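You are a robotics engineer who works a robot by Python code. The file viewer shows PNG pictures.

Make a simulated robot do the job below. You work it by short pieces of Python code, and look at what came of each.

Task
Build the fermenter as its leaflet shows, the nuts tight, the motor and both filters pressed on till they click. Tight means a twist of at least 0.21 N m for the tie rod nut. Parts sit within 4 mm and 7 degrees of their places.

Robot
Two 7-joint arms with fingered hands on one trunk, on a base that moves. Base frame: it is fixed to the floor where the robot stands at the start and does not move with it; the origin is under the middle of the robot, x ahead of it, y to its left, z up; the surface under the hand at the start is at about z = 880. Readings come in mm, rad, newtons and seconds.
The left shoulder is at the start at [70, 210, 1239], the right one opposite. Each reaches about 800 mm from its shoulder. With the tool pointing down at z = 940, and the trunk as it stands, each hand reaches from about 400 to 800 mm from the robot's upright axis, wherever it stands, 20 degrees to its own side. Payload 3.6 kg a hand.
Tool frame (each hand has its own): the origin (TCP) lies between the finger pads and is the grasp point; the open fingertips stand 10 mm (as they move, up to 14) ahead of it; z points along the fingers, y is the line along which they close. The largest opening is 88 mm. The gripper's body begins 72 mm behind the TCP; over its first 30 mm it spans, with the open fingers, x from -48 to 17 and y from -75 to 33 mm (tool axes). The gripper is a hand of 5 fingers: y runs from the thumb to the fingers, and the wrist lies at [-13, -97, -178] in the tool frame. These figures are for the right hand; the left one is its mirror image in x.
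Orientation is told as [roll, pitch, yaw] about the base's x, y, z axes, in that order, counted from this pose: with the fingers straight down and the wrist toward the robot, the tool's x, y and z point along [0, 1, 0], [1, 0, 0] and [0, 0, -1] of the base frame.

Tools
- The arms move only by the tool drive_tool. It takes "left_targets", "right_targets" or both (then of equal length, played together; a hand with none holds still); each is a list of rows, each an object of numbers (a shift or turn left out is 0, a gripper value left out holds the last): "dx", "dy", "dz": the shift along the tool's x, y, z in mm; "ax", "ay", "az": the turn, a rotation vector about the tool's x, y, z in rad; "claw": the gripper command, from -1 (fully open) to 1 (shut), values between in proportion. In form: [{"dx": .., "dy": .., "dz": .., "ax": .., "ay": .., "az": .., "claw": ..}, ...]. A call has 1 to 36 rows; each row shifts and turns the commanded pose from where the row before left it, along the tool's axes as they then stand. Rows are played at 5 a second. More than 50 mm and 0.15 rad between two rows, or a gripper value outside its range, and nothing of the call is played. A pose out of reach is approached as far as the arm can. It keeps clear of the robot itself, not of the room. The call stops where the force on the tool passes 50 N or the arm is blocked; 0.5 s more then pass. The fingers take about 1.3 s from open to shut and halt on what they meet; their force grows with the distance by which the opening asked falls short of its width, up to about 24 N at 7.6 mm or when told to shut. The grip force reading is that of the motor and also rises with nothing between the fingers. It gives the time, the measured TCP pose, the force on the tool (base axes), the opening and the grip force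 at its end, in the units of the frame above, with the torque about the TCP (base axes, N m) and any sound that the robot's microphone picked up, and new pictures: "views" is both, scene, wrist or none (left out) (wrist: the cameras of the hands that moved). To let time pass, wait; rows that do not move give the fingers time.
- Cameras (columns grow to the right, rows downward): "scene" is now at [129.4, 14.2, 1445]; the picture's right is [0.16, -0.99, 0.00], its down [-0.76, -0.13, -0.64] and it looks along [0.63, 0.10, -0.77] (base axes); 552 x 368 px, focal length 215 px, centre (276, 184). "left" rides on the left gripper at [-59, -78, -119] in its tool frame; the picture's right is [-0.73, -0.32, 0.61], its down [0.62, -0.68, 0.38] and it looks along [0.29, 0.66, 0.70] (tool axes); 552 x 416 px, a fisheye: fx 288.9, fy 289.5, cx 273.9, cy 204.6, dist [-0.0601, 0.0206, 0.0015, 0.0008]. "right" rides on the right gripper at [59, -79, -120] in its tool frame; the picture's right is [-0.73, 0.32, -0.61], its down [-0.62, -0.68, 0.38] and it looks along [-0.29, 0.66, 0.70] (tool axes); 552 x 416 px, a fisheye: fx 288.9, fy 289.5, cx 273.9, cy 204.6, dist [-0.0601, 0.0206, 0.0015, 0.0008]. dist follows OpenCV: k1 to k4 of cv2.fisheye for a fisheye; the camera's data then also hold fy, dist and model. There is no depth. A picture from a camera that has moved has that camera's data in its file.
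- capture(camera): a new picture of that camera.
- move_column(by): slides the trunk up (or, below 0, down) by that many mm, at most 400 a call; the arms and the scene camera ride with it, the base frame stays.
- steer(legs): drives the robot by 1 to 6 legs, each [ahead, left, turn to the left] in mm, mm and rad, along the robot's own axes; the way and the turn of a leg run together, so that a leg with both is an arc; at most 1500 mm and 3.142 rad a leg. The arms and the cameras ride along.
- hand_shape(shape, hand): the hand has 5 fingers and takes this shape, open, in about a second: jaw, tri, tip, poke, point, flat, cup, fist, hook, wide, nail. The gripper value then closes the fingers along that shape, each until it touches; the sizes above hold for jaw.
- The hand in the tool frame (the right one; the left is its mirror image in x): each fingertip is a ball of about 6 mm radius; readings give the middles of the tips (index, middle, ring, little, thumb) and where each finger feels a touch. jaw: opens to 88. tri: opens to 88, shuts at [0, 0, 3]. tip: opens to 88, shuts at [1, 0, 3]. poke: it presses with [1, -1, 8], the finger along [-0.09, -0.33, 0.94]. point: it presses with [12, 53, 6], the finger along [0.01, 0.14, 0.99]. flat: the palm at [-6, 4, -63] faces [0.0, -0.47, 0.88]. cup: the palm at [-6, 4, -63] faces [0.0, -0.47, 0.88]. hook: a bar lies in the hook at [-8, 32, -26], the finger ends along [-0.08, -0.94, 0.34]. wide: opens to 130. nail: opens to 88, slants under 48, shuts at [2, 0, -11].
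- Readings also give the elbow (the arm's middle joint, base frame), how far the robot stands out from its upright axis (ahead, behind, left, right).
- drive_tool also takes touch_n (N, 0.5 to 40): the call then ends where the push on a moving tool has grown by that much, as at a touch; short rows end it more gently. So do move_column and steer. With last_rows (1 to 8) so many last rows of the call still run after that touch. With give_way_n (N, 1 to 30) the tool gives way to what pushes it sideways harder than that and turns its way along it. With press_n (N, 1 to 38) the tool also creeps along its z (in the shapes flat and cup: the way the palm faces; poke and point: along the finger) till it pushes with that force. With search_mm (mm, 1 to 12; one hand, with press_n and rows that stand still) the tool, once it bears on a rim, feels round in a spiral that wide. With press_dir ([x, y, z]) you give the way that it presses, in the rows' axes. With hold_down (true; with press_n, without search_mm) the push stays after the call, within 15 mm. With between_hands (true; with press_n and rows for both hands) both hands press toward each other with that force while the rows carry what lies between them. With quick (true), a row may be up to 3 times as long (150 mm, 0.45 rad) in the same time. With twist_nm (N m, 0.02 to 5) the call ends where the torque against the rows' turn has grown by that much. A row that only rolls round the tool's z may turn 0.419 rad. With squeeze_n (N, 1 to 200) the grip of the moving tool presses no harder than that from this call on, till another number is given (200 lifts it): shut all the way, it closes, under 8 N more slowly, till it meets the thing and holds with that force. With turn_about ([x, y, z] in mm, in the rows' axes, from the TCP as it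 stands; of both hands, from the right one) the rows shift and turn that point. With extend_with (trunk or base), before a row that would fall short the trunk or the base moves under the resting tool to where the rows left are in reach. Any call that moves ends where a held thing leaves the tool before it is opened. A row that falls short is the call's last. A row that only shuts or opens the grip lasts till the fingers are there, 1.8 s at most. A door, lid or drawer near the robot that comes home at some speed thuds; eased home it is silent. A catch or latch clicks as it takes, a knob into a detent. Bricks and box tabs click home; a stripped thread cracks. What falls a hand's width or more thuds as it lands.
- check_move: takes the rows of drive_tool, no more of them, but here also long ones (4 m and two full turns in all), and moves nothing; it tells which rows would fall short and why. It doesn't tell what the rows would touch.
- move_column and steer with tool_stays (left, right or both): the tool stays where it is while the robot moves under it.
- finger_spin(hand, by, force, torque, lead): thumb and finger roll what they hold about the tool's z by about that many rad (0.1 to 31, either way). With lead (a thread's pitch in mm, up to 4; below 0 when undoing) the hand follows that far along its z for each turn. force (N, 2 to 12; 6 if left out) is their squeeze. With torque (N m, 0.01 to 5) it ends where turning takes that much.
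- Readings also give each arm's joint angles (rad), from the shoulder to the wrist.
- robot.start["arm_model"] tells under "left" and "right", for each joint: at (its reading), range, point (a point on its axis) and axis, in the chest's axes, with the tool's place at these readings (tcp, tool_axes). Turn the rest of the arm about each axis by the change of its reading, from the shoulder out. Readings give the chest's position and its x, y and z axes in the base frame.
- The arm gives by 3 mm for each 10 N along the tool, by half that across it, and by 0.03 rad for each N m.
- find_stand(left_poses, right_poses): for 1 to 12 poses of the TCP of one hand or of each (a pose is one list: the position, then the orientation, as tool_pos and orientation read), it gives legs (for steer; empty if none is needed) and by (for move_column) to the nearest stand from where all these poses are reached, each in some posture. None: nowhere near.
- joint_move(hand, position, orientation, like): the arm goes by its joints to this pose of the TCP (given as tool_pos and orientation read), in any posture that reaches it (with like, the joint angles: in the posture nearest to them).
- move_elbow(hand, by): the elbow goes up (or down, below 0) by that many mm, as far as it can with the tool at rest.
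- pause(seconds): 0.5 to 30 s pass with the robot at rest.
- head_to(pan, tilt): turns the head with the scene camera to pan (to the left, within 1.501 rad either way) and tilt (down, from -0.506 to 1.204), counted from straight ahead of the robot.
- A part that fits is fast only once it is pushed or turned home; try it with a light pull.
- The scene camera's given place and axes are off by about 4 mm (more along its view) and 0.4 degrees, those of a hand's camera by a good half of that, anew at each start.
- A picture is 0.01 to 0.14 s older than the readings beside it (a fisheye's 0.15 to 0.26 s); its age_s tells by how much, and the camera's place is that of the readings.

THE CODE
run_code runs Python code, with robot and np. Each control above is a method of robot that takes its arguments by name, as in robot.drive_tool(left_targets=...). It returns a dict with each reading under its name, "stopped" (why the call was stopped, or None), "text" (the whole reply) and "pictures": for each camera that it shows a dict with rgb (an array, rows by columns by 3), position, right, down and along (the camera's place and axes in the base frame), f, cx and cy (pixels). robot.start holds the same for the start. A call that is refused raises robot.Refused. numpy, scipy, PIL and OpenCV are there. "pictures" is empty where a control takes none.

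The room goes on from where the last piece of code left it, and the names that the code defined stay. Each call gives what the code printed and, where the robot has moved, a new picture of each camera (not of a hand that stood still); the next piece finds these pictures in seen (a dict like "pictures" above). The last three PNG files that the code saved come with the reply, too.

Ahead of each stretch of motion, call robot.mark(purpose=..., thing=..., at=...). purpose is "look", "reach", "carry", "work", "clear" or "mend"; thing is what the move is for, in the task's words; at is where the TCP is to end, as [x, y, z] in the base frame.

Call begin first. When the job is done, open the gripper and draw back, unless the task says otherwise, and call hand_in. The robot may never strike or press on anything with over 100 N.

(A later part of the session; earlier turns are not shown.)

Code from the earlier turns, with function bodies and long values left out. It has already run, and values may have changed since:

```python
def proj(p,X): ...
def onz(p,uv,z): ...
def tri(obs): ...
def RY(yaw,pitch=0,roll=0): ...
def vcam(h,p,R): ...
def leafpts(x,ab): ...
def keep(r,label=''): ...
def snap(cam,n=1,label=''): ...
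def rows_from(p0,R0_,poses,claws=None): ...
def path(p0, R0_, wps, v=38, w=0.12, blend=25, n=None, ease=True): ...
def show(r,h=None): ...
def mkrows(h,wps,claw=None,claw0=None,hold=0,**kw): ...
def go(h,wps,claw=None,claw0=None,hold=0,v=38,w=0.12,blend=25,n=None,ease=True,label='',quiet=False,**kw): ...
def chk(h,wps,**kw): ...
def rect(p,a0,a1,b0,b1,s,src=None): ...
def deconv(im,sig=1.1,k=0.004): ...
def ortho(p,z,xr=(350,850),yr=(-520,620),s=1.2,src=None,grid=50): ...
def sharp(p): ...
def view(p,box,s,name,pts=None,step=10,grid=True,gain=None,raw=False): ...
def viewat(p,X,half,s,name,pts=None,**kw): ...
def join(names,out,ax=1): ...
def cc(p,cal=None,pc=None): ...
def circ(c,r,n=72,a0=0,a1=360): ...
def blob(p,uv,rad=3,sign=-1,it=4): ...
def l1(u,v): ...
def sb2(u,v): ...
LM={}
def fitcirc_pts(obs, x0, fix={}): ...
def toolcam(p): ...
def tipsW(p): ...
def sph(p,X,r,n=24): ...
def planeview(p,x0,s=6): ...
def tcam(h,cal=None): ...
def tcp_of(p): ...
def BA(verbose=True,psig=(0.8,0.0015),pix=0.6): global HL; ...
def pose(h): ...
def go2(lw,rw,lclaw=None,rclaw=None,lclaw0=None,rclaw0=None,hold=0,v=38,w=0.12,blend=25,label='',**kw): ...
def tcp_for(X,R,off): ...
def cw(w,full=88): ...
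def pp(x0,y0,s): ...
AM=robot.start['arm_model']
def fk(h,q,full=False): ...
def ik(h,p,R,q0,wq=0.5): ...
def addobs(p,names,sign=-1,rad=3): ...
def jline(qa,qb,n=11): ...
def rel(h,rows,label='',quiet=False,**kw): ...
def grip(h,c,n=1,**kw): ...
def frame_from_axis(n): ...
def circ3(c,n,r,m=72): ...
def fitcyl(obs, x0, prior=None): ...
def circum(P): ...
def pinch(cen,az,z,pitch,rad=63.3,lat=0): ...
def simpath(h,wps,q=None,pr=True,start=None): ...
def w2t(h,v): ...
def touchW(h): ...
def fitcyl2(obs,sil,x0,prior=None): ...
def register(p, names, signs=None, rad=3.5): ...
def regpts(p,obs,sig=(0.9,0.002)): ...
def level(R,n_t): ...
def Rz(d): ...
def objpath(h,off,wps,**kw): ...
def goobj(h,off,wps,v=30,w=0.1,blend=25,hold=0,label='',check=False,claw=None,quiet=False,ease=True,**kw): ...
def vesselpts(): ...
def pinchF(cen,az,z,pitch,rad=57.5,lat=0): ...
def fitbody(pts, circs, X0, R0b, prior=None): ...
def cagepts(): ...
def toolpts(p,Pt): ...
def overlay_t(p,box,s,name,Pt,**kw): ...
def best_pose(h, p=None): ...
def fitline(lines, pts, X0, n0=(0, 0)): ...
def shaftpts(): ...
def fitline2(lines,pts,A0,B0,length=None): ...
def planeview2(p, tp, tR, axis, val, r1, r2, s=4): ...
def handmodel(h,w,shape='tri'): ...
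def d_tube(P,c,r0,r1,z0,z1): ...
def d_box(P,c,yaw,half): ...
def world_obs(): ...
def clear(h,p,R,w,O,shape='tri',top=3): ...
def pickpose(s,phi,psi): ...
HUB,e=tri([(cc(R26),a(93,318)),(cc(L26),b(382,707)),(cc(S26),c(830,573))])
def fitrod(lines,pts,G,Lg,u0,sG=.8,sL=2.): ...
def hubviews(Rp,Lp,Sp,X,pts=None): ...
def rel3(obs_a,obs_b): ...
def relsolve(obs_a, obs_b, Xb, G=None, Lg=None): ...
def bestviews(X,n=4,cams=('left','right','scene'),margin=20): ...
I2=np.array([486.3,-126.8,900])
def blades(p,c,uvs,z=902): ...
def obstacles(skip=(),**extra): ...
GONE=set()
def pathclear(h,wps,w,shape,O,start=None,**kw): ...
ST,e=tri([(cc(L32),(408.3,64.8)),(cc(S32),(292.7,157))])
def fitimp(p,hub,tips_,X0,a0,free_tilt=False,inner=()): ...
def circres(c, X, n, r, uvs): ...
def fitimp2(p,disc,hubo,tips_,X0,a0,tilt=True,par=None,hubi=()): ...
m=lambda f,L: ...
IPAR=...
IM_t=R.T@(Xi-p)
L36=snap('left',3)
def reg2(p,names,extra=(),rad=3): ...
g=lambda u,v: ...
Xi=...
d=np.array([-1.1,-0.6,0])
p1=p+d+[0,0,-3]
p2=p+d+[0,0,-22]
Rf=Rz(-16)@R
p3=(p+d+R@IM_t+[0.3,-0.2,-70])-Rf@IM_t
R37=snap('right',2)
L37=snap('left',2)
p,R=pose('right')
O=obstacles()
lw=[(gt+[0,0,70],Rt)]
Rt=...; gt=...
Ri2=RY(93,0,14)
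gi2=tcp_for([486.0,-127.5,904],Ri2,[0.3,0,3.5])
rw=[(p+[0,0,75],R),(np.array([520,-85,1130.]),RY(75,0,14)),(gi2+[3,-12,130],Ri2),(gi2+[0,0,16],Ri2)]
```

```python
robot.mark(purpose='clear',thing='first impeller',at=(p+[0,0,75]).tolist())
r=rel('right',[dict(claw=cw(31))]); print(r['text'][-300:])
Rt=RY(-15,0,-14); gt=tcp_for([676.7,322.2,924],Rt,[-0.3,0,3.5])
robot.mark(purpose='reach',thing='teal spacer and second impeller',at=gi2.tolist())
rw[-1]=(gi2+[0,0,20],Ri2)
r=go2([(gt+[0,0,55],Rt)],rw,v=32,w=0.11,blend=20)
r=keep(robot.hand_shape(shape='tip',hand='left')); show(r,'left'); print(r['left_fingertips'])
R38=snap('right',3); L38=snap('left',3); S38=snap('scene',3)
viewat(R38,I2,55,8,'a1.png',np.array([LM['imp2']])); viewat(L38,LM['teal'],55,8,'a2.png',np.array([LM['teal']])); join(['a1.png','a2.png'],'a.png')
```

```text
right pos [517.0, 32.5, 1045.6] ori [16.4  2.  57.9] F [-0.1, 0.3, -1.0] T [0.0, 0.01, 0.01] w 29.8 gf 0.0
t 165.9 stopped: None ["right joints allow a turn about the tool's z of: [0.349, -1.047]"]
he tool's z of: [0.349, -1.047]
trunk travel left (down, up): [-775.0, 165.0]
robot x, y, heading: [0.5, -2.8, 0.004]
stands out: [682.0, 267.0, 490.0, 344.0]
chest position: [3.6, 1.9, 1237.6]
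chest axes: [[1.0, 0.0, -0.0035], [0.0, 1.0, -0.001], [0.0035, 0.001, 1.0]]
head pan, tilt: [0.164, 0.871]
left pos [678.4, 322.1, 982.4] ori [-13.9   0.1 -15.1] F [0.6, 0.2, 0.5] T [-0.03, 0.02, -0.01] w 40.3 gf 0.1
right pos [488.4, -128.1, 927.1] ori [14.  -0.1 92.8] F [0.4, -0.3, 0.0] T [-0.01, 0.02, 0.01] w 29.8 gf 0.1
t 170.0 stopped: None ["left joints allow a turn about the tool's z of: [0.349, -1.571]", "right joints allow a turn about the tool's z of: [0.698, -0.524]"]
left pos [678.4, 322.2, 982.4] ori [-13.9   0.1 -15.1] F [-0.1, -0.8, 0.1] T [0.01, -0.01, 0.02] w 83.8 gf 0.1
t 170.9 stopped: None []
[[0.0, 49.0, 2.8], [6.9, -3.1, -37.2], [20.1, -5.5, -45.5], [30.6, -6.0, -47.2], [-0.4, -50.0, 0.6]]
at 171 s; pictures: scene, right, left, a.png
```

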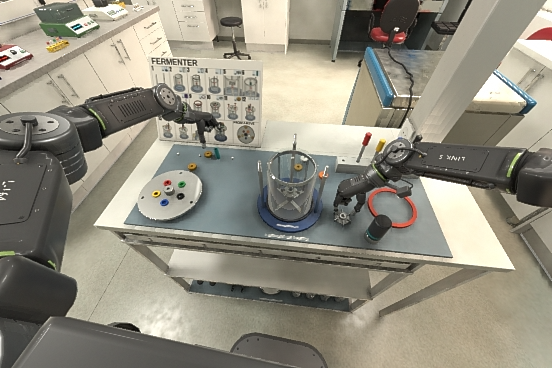

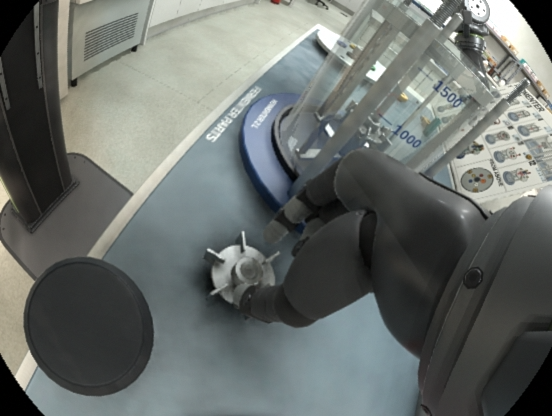

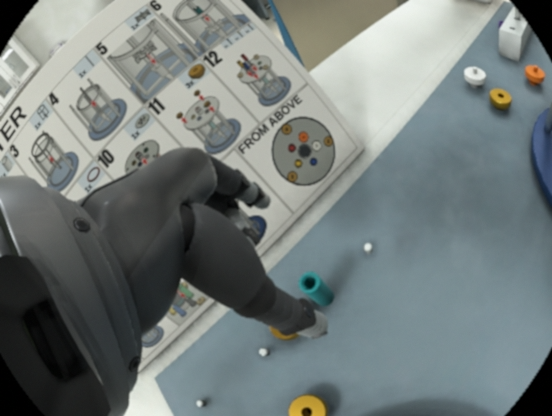

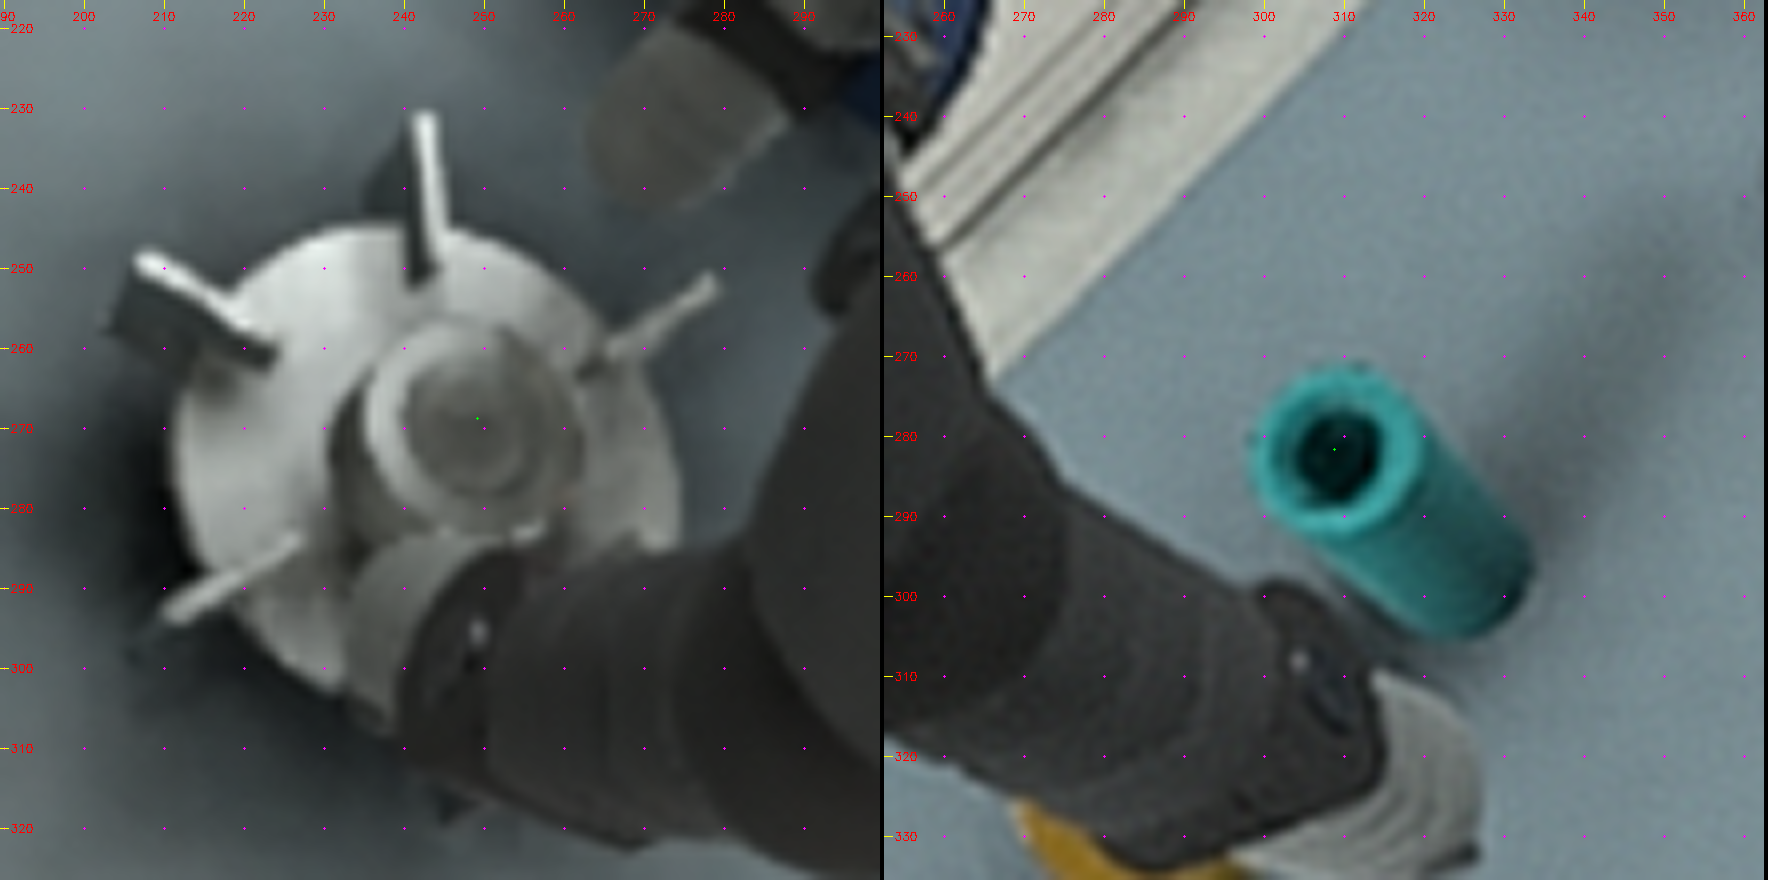

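```python
def cpose(p): return best_pose(p['cam'],p)
def shift(h,d,dR=None):
    p,R=pose(h); return (p+np.array(d,float),R if dR is None else dR@R)
f38=pp(190,217,8)
X2,_,_=fitimp2(R38,m(f38,[(172,450),(180,400),(235,290),(300,240),(380,224),(500,243),(590,315),(655,410),(680,500),(190,555),(260,645),(330,692)]),m(f38,[(365,420),(380,365),(420,325),(465,318),(587,470),(400,500)]),[(242.7,230.5),(278.8,251.5),(209.8,293.5),(206.8,248.3)],[486,-127,907],3,tilt=False,par=IPAR)
pc,Rc=cpose(R38); PINC=np.array([0.3,0.5,5.]); dR_=X2-(pc+Rc@PINC); print('right delta',dR_)
cl=cc(L38); Xt=onz(cl,(309.2,281.7),933); print('teal',Xt,tri([(cl,(309.2,281.7)),(cc(S38),blob(S38,proj(cc(S38),LM['teal'])[0],2))]))
print('R',[np.linalg.norm(onz(cl,uv,933)-Xt).round(1) for uv in [(298.3,282),(320,281),(309,271),(309,292.3)]],'bottom',onz(cl,(324,296.3),886))
pl,Rl=cpose(L38); print(pl,pose('left')[0]); 
for q in (L36,L37,L38): print((cpose(q)[0]-q['tp'])@q['tR'])
T1=np.array([516,32.6,961]); viewat(R38,T1,40,10,'a1.png',np.array([HUB,HUB+[0,0,10.5],HUB+[0,0,20.5]])); viewat(S38,T1,25,16,'a2.png',np.array([HUB+[0,0,20.5],ST])); join(['a1.png','a2.png'],'a.png')
```

```text
imp [ 486.4 -128.   907.4] ang [ 2.9 -0.   0. ] par [ 9.69  3.45 21.43  9.05] rms 0.37
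right delta [  0.17   2.14 -17.45]
teal [676.46 322.07 933.  ] (array([676.6 , 322.24, 932.31]), [[-0.0, 0.3], [0.1, -0.0]])
R [np.float64(8.2), np.float64(8.0), np.float64(8.2), np.float64(7.9)] bottom [678.35 322.38 886.  ]
[678.15 322.5  981.65] [678.4 322.2 982.4]
[-0.68 -0.22  0.21]
[ 0.14  0.4  -0.19]
[ 0.4  -0.32  0.67]
at 171 s; pictures: a.png
```

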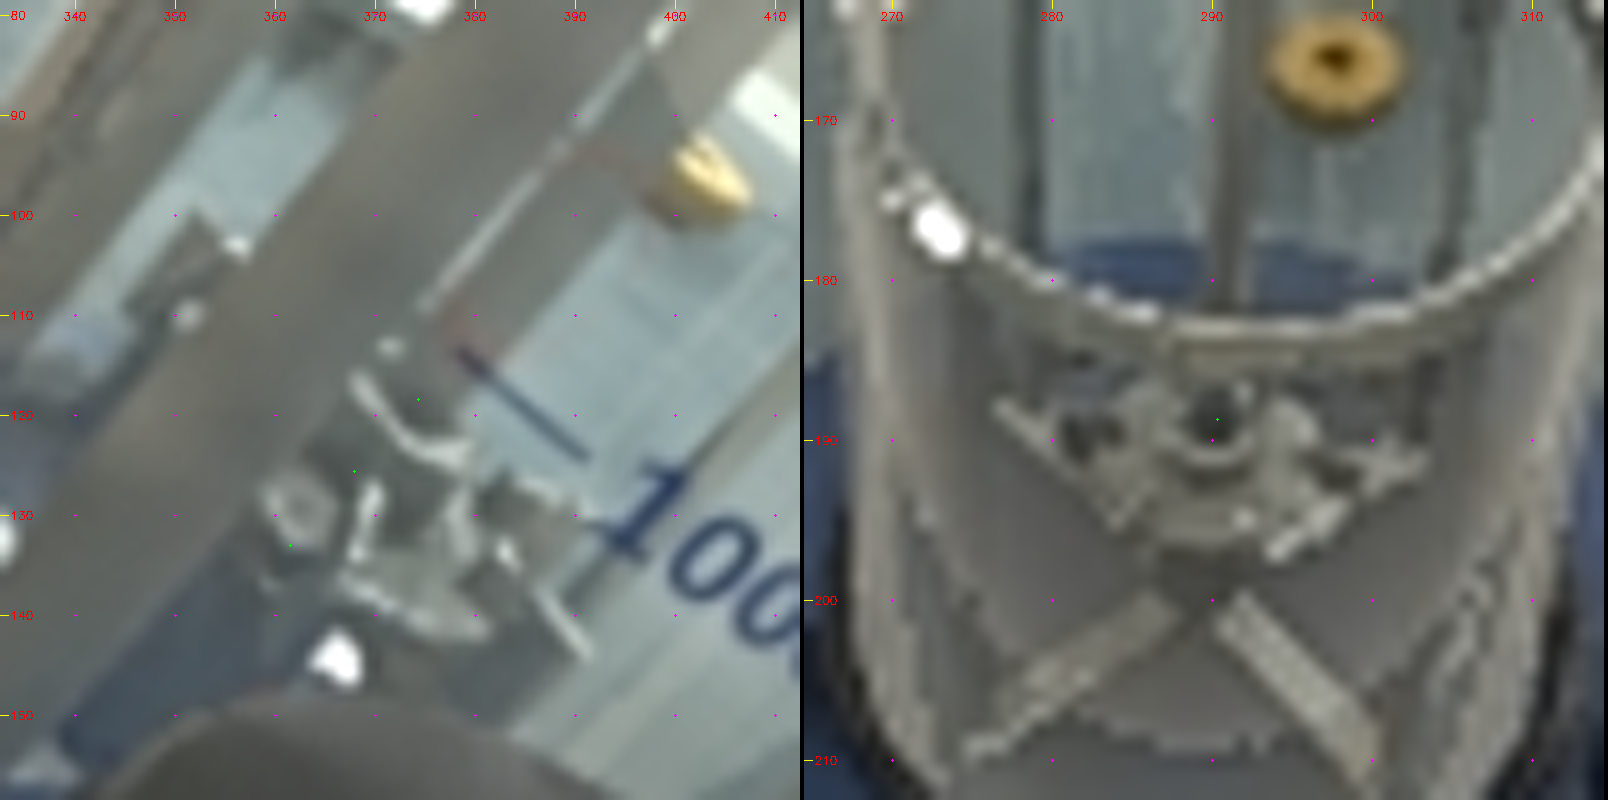

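```python
GONE.add('teal')
dl=np.array([676.6,322.15,924])-(pl+Rl@np.array([0,0,3.5])); dr=np.array([0.2,2.1,-20.6])
robot.mark(purpose='reach',thing='teal spacer and second impeller',at=(pose('left')[0]+dl).tolist())
r=go2([shift('left',dl+[0,0,25]),shift('left',dl)],[shift('right',dr+[0,0,9]),shift('right',dr)],lclaw=cw(30),lclaw0=cw(62),rclaw=cw(26),v=12,blend=6)
L39=snap('left',2); R39=snap('right',2)
view(R39,(196,205,306,315),8,'a1.png'); view(L39,(236,205,346,315),8,'a2.png'); join(['a1.png','a2.png'],'a.png'); print(r['left_fingertips'],r['right_fingertips'],r.get('right_touch'))
```

```text
left pos [676.7, 322.7, 927.9] ori [-13.9   0.1 -15.1] F [-0.4, -1.3, 0.4] T [0.03, 0.0, -0.01] w 30.1 gf 0.0
right pos [488.7, -126.0, 907.7] ori [14.  -0.1 92.8] F [0.7, -1.0, 1.1] T [-0.01, -0.01, -0.02] w 24.4 gf 0.1
t 172.9 stopped: None ["left joints allow a turn about the tool's z of: [0.175, -1.571]", "right joints allow a turn about the tool's z of: [0.698, -0.524]"]
[[-0.8, 17.5, 3.5], [6.6, -2.7, -40.4], [20.5, -6.1, -47.3], [31.2, -6.7, -51.9], [1.1, -20.0, 1.4]] [[-0.4, 17.8, 4.6], [-8.1, -3.0, -38.5], [-20.7, -6.3, -46.2], [-31.6, -6.7, -51.6], [0.1, -20.5, 2.1]] [[-1.2, 16.6, 8.2], None, None, None, [-1.2, -18.7, 8.3]]
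at 173 s; pictures: scene, right, left, a.png
```

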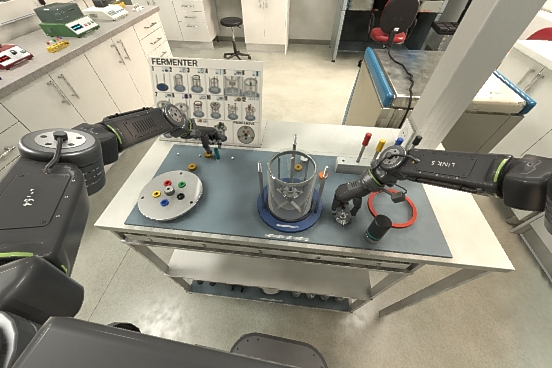

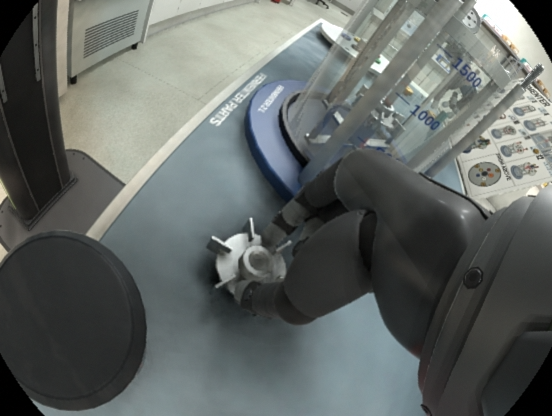

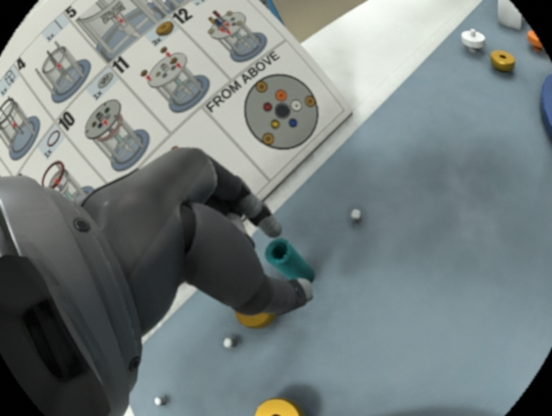

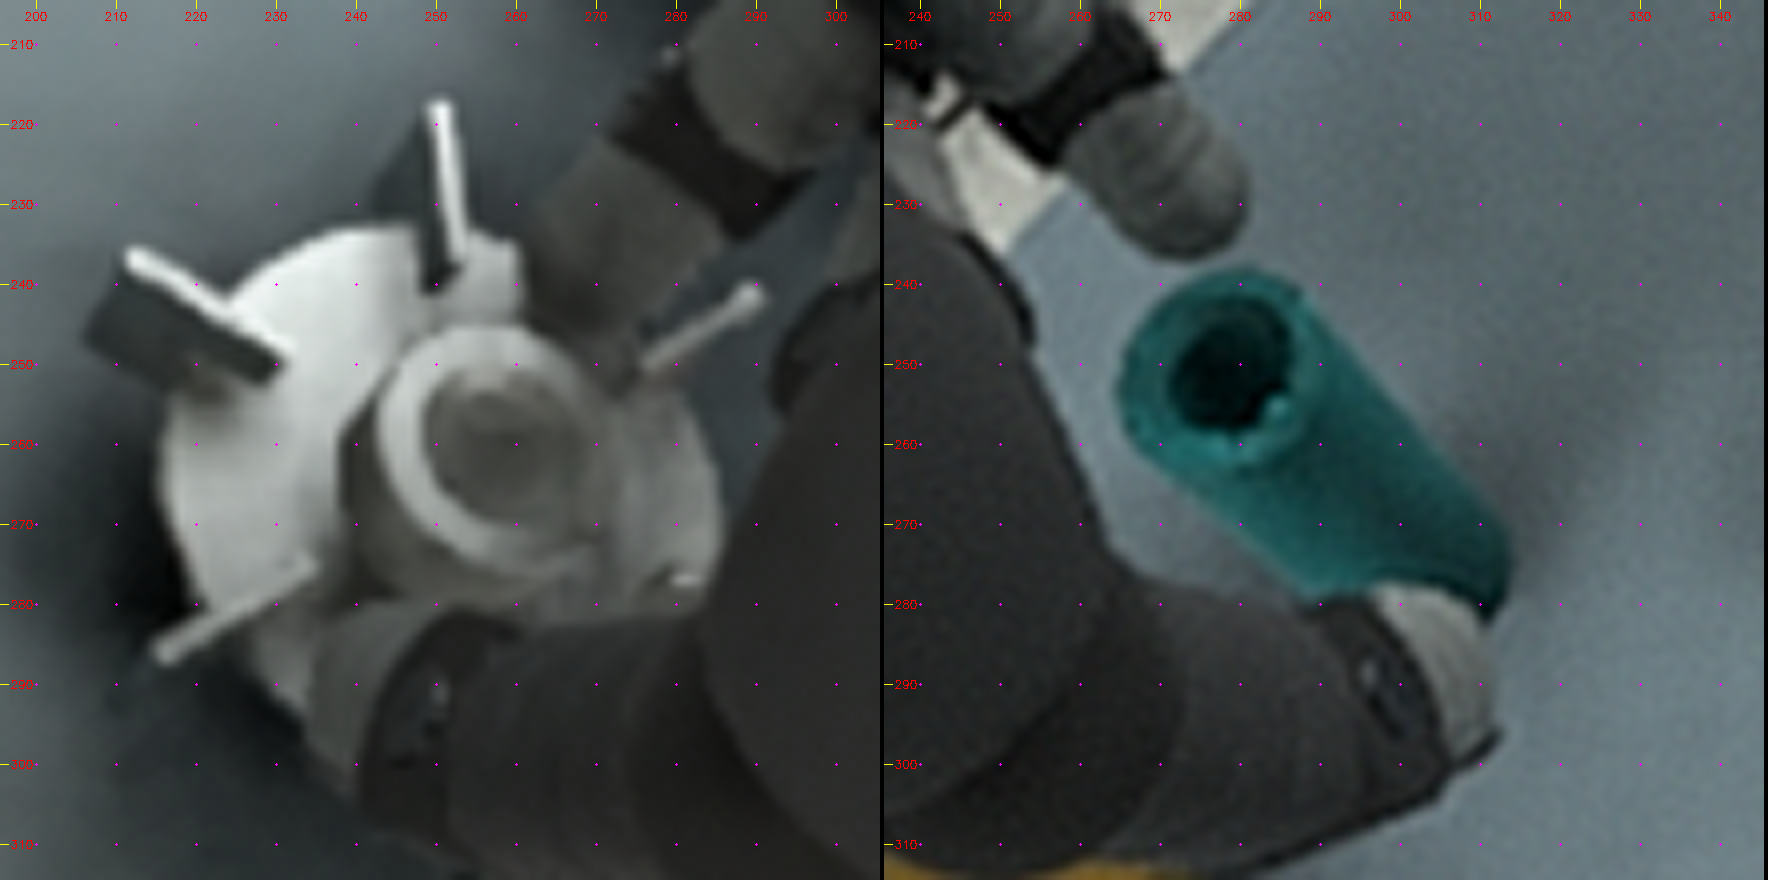

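```python
pl,Rl=cpose(L39); Xt=onz(cc(L39),(278,250.3),933); print(Xt, Rl.T@(Xt-[0,0,9]-pl))
up=pose('right')[1][2]
a=[dict(dx=0.),dict(claw=1)]; b=[dict(dx=up[0]*1.4,dy=up[1]*1.4,dz=up[2]*1.4),dict(claw=1)]
r=keep(robot.drive_tool(left_targets=a,right_targets=b,squeeze_n=8)); show(r)
print(r['left_fingertips'],r.get('left_touch'),'\n',r['right_fingertips'],r.get('right_touch'))
L39=snap('left',2); R39=snap('right',2)
view(R39,(196,205,306,315),8,'a1.png'); view(L39,(236,205,346,315),8,'a2.png'); join(['a1.png','a2.png'],'a.png')
```

```text
[675.7  321.02 933.  ] [0.37 0.34 3.85]
left pos [676.7, 323.2, 927.6] ori [-13.9   0.1 -15.1] F [0.2, -0.1, 0.2] T [-0.02, -0.01, 0.0] w 12.6 gf 8.0
right pos [489.5, -126.3, 908.5] ori [14.2 -0.1 92.8] F [0.0, -0.2, -0.5] T [-0.03, -0.01, -0.02] w 15.7 gf 8.0
t 174.5 stopped: None ["left joints allow a turn about the tool's z of: [0.175, -1.571]", "right joints allow a turn about the tool's z of: [0.698, -0.524]"]
[[-1.5, 11.8, 3.4], [6.7, -3.1, -41.7], [20.7, -5.6, -49.6], [30.1, -6.6, -53.8], [0.5, -11.1, 2.9]] [[-1.3, 7.9, 2.5], None, None, None, [-1.5, -7.3, 2.6]] 
 [[0.3, 14.9, 4.5], [-7.2, -3.6, -45.6], [-21.6, -6.5, -51.7], [-30.4, -6.7, -54.6], [0.1, -18.1, 3.4]] [[-3.9, 15.9, 10.1], None, None, None, [-5.3, -19.8, 9.0]]
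at 175 s; pictures: scene, right, left, a.png
```

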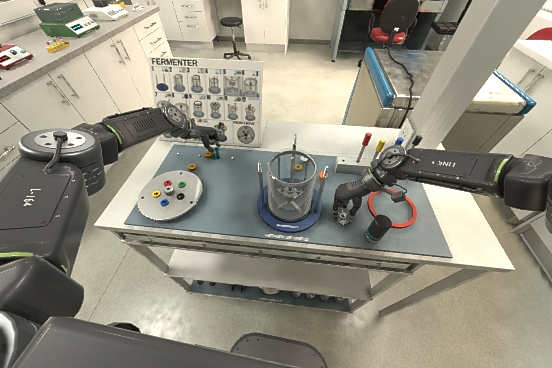

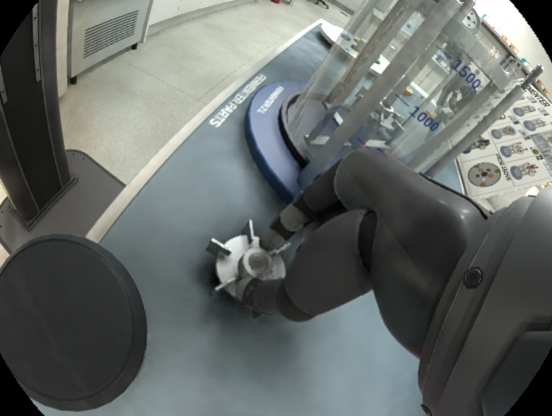

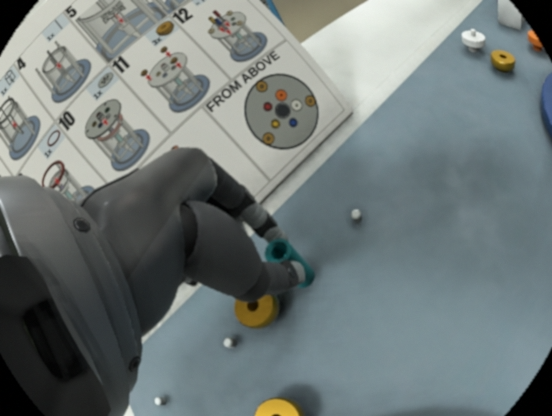

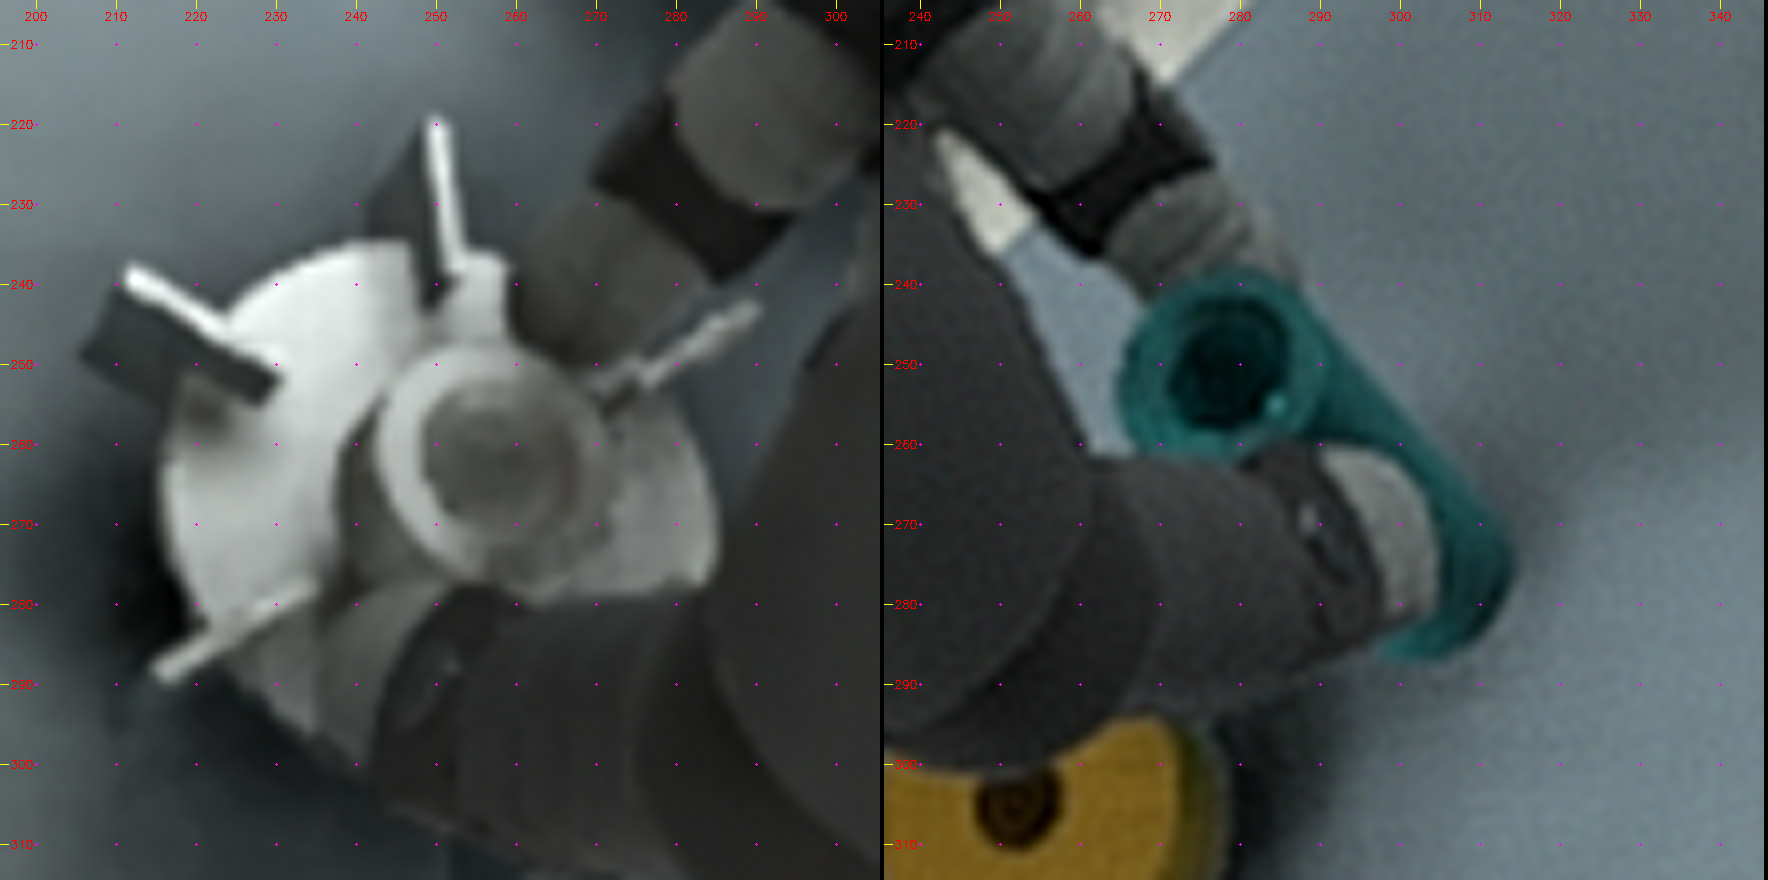

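```python
pl,Rl=cpose(L39); TT_t=Rl.T@(onz(cc(L39),(277.8,250.3),933)-pl); TN_t=Rl[2].copy(); TB_t=TT_t-TN_t*47; print(TT_t,TB_t)
Rt2=Rz(-25)@pose('left')[1]
pf=tcp_for(ST+[0,0,7],Rt2,TB_t)
p0,R0l=pose('left'); pr,Rr=pose('right')
lw=[(p0+[-4,-6,50],R0l),(np.array([590,170,1145.]),Rz(-18)@R0l),(pf+[8,15,8],Rt2),(pf,Rt2)]
rw=[(pr+[2,-4,45],Rr),(np.array([497,-150,1040.]),Rz(-6)@Rr),(np.array([505,-150,1120.]),Rz(-15)@Rr)]
O=obstacles(); pathclear('left',lw,14,'tip',O); pathclear('right',rw,20,'tip',O)
robot.mark(purpose='carry',thing='teal spacer',at=pf.tolist())
r=go2(lw,rw,v=30,blend=25,hold=1)
R40=snap('right',3); L40=snap('left',3); S40=snap('scene',3)
pl,Rl=cpose(L40); pts=np.array([ST,pl+Rl@TT_t,pl+Rl@TB_t])
view(L40,(236,205,346,315),6,'a1.png',pts); viewat(R40,ST+[0,0,20],33,10,'a2.png',pts); viewat(S40,ST+[0,0,20],22,15,'a3.png',pts); join(['a1.png','a2.png','a3.png'],'a.png')
```

```text
[-1.79  0.25 -5.1 ] [ 9.53  0.37 40.52]
   nut2 (27.6, 0, [676, 323, 932], [0, -13, 2])
   mat (37.6, 0, [676, 323, 932], [0, -13, 2])
   shaft (42.8, 57, [515, 34, 1137], [0, -13, 2])
   rod left top (63.0, 50, [537, 74, 1145], [0, -13, 2])
   rod far top (63.8, 50, [537, 74, 1145], [-5, 24, -5])
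   mat (18.4, 0, [490, -127, 912], [0, -16, 2])
   base (30.0, 0, [490, -127, 912], [5, 26, -6])
   rod right top (30.4, 0, [490, -127, 912], [6, 35, -27])
   motor (42.4, 3, [491, -129, 935], [5, -28, -43])
   glass (57.8, 5, [491, -131, 950], [6, 35, -27])
left pos [514.9, 33.6, 1138.0] ori [-13.9   0.2 -40.1] F [-0.2, 0.0, -0.6] T [-0.02, 0.0, -0.02] w 11.6 gf 8.1
right pos [504.4, -148.8, 1118.8] ori [14.2 -0.1 78.2] F [0.0, 0.8, -0.6] T [0.0, 0.0, -0.02] w 15.7 gf 8.0
t 179.2 stopped: None ["left joints allow a turn about the tool's z of: [1.222, -1.92]", "right joints allow a turn about the tool's z of: [0.524, -0.524]"]
at 179 s; pictures: scene, right, left, a.png
```

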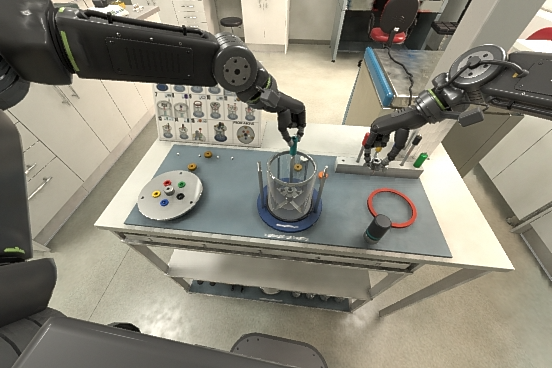

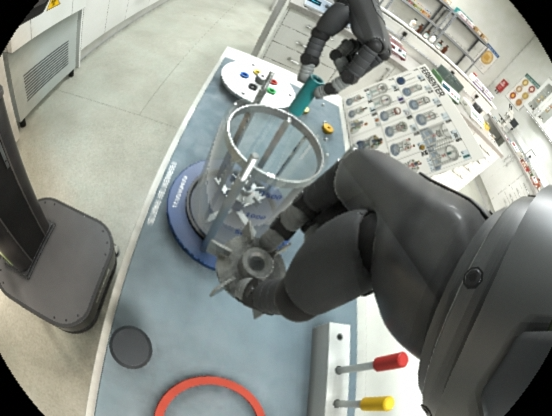

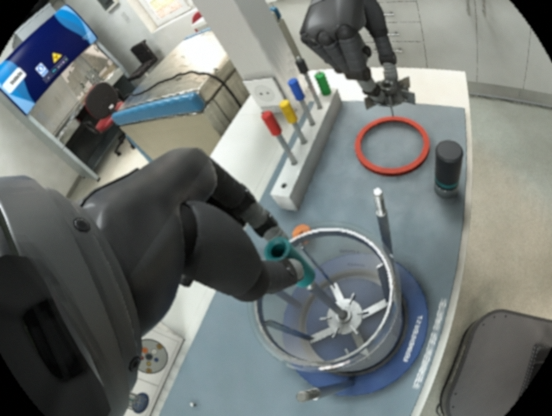

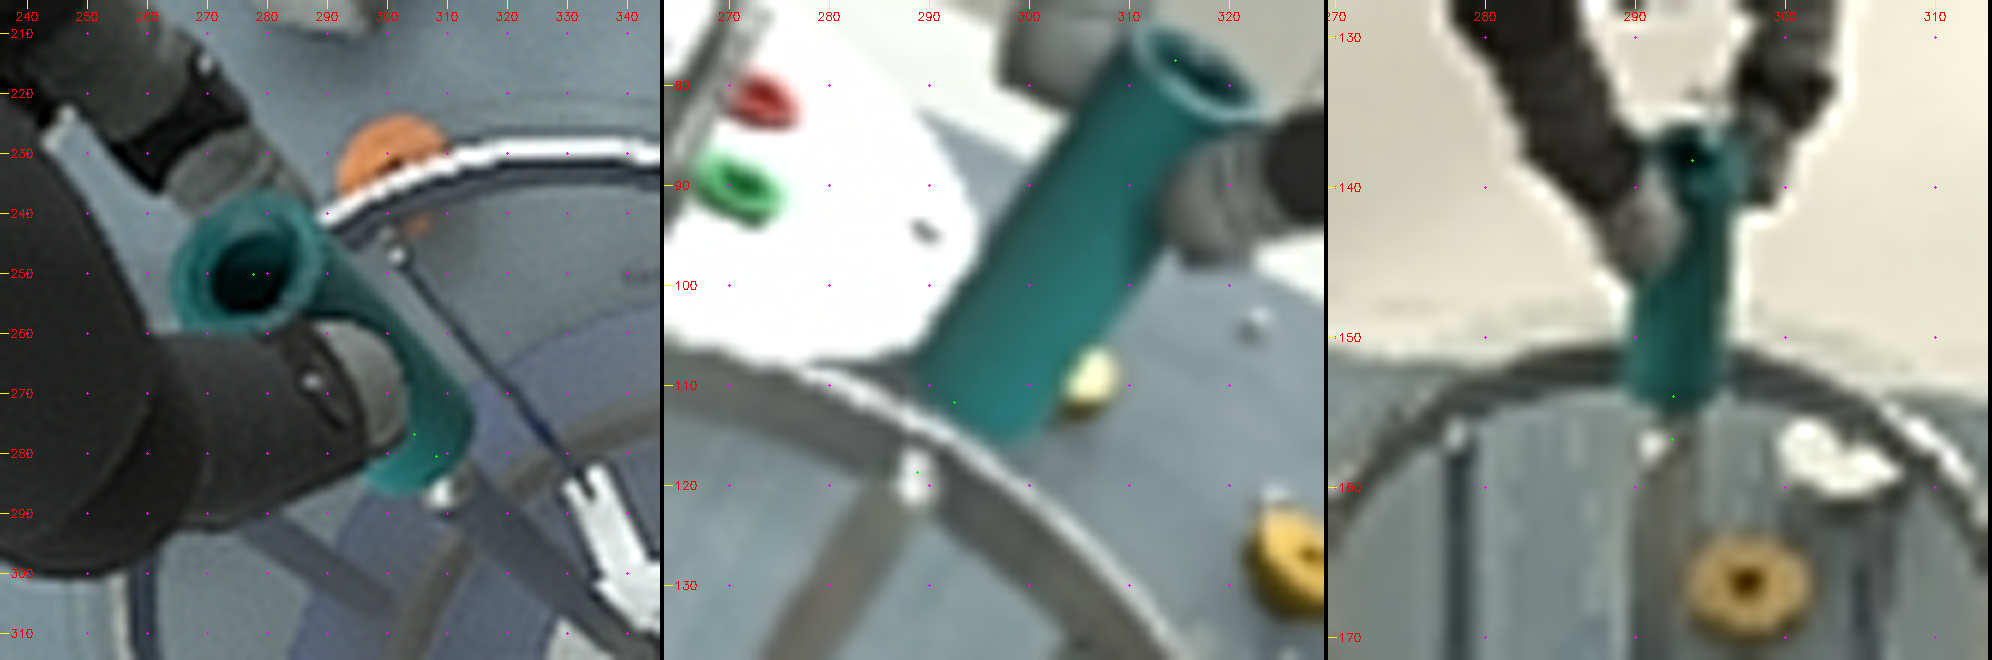

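```python
d=relsolve([(R40,(295,110.5)),(S40,(292.6,153)),(L40,(303.3,276))],[(R40,(288.3,119)),(S40,(292.2,157.1)),(L40,(308.3,283.5))],ST)
p,R=pose('left'); dd=np.array([-d[0],-d[1],0])*0.8
p3=p+dd+[0.3,-0.2,1049-p[2]]
print(dd,clear('left',p3,R,14,O,'tip',4),clear('left',p3,R,30,O,'tip',4))
```

```text
a-b [ 0.1 -1.2 13.6] res [-0.8 -0.1  0.4 -0.1 -0.5 -0.1] sig [0.7 0.6 1.1]
[-0.09  0.94  0.  ] [(2.0, 'shaft', [-3, 13, 3]), (14.4, 'glass', [36, 10, -42]), (15.3, 'ring', [36, 10, -42]), (18.2, 'baffle319', [-5, 25, -10])] [(4.3, 'shaft', [7, 3, -32]), (11.5, 'baffle319', [-5, 31, -6]), (14.4, 'glass', [36, 10, -42]), (15.3, 'ring', [36, 10, -42])]
at 179 s; pictures: none, as the robot has not moved
```

```python
p3[2]=1046
robot.mark(purpose='carry',thing='teal spacer',at=p3.tolist())
r=go('left',[(p+dd+[0,0,-4],R),(p3,R)],v=5,blend=3,touch_n=3,ease=False)
R41=snap('right',2); L41=snap('left',2)
view(L41,(226,195,346,315),7,'a1.png'); viewat(R41,ST+[0,0,-30],60,7,'a2.png'); join(['a1.png','a2.png'],'a.png')
```

```text
left pos [514.9, 35.0, 1045.5] ori [-13.9   0.1 -40.1] F [-0.5, -0.4, 0.1] T [-0.02, -0.01, 0.0] w 13.2 gf 7.9
t 183.5 stopped: None ["left joints allow a turn about the tool's z of: [1.396, -2.269]"]
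at 183 s; pictures: scene, left, a.png
```

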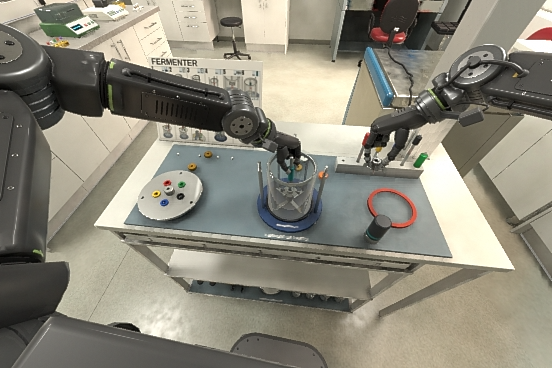

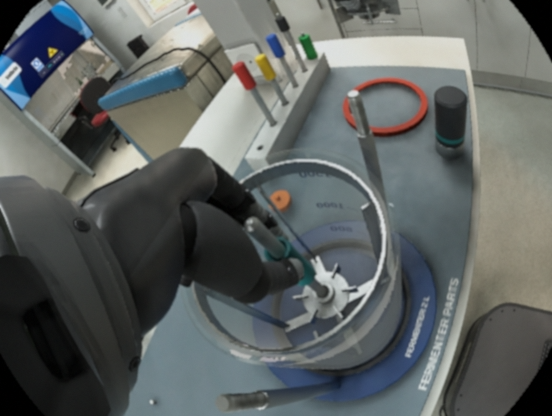

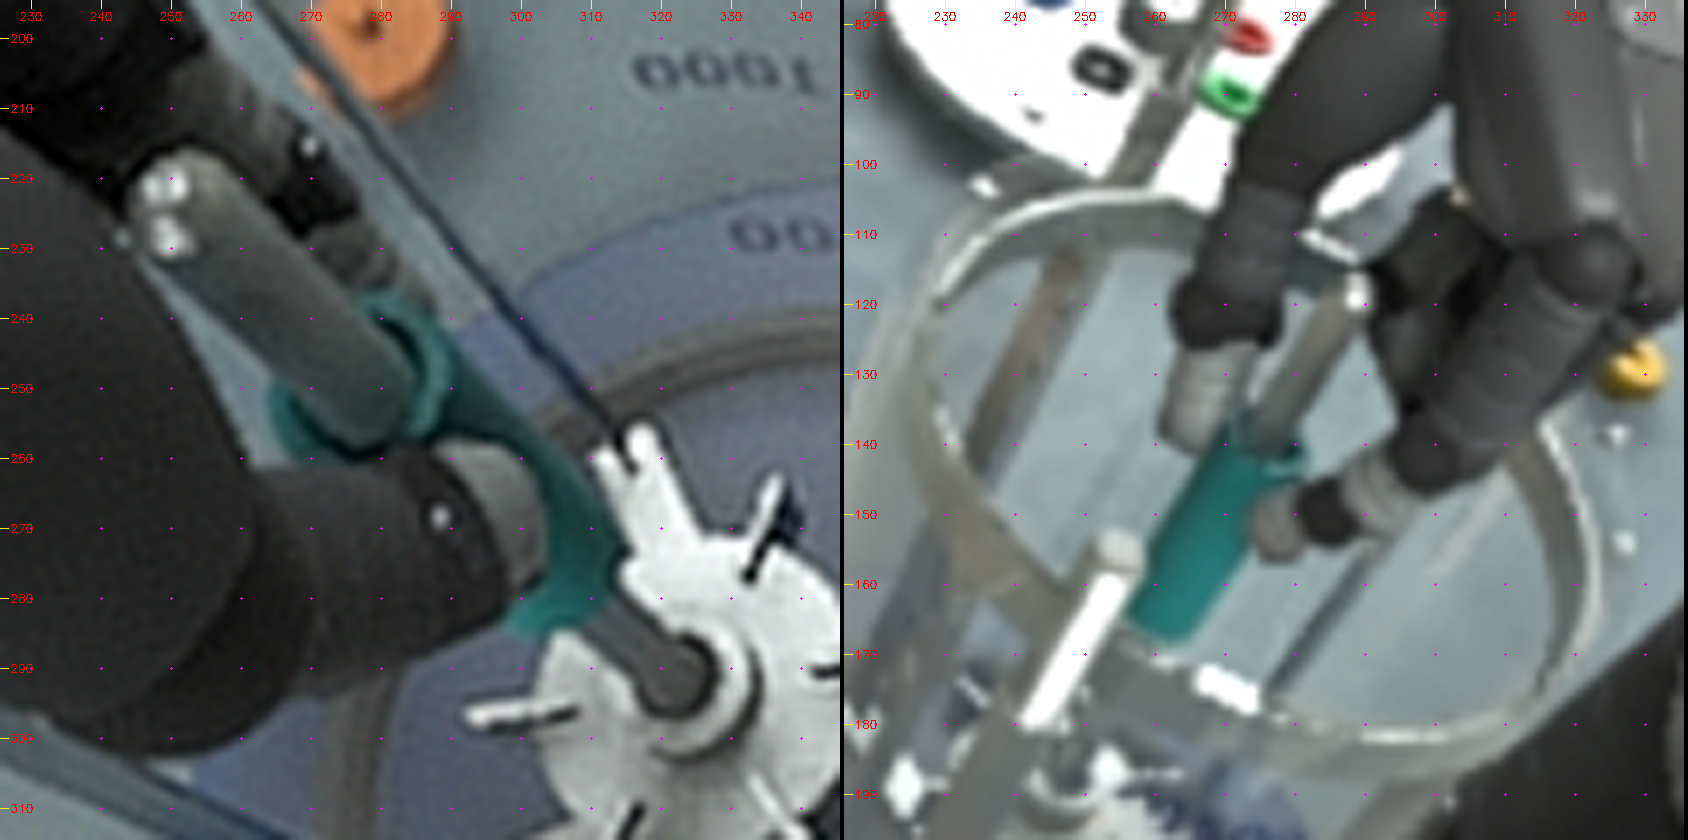

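```python
view(R41,(196,205,306,315),9,'a1.png',gain=0.8); pr,Rr=cpose(R41); viewat(L40,pr,30,16,'a2.png'); join(['a1.png','a2.png'],'a.png')
```

```text
at 183 s; pictures: a.png
```

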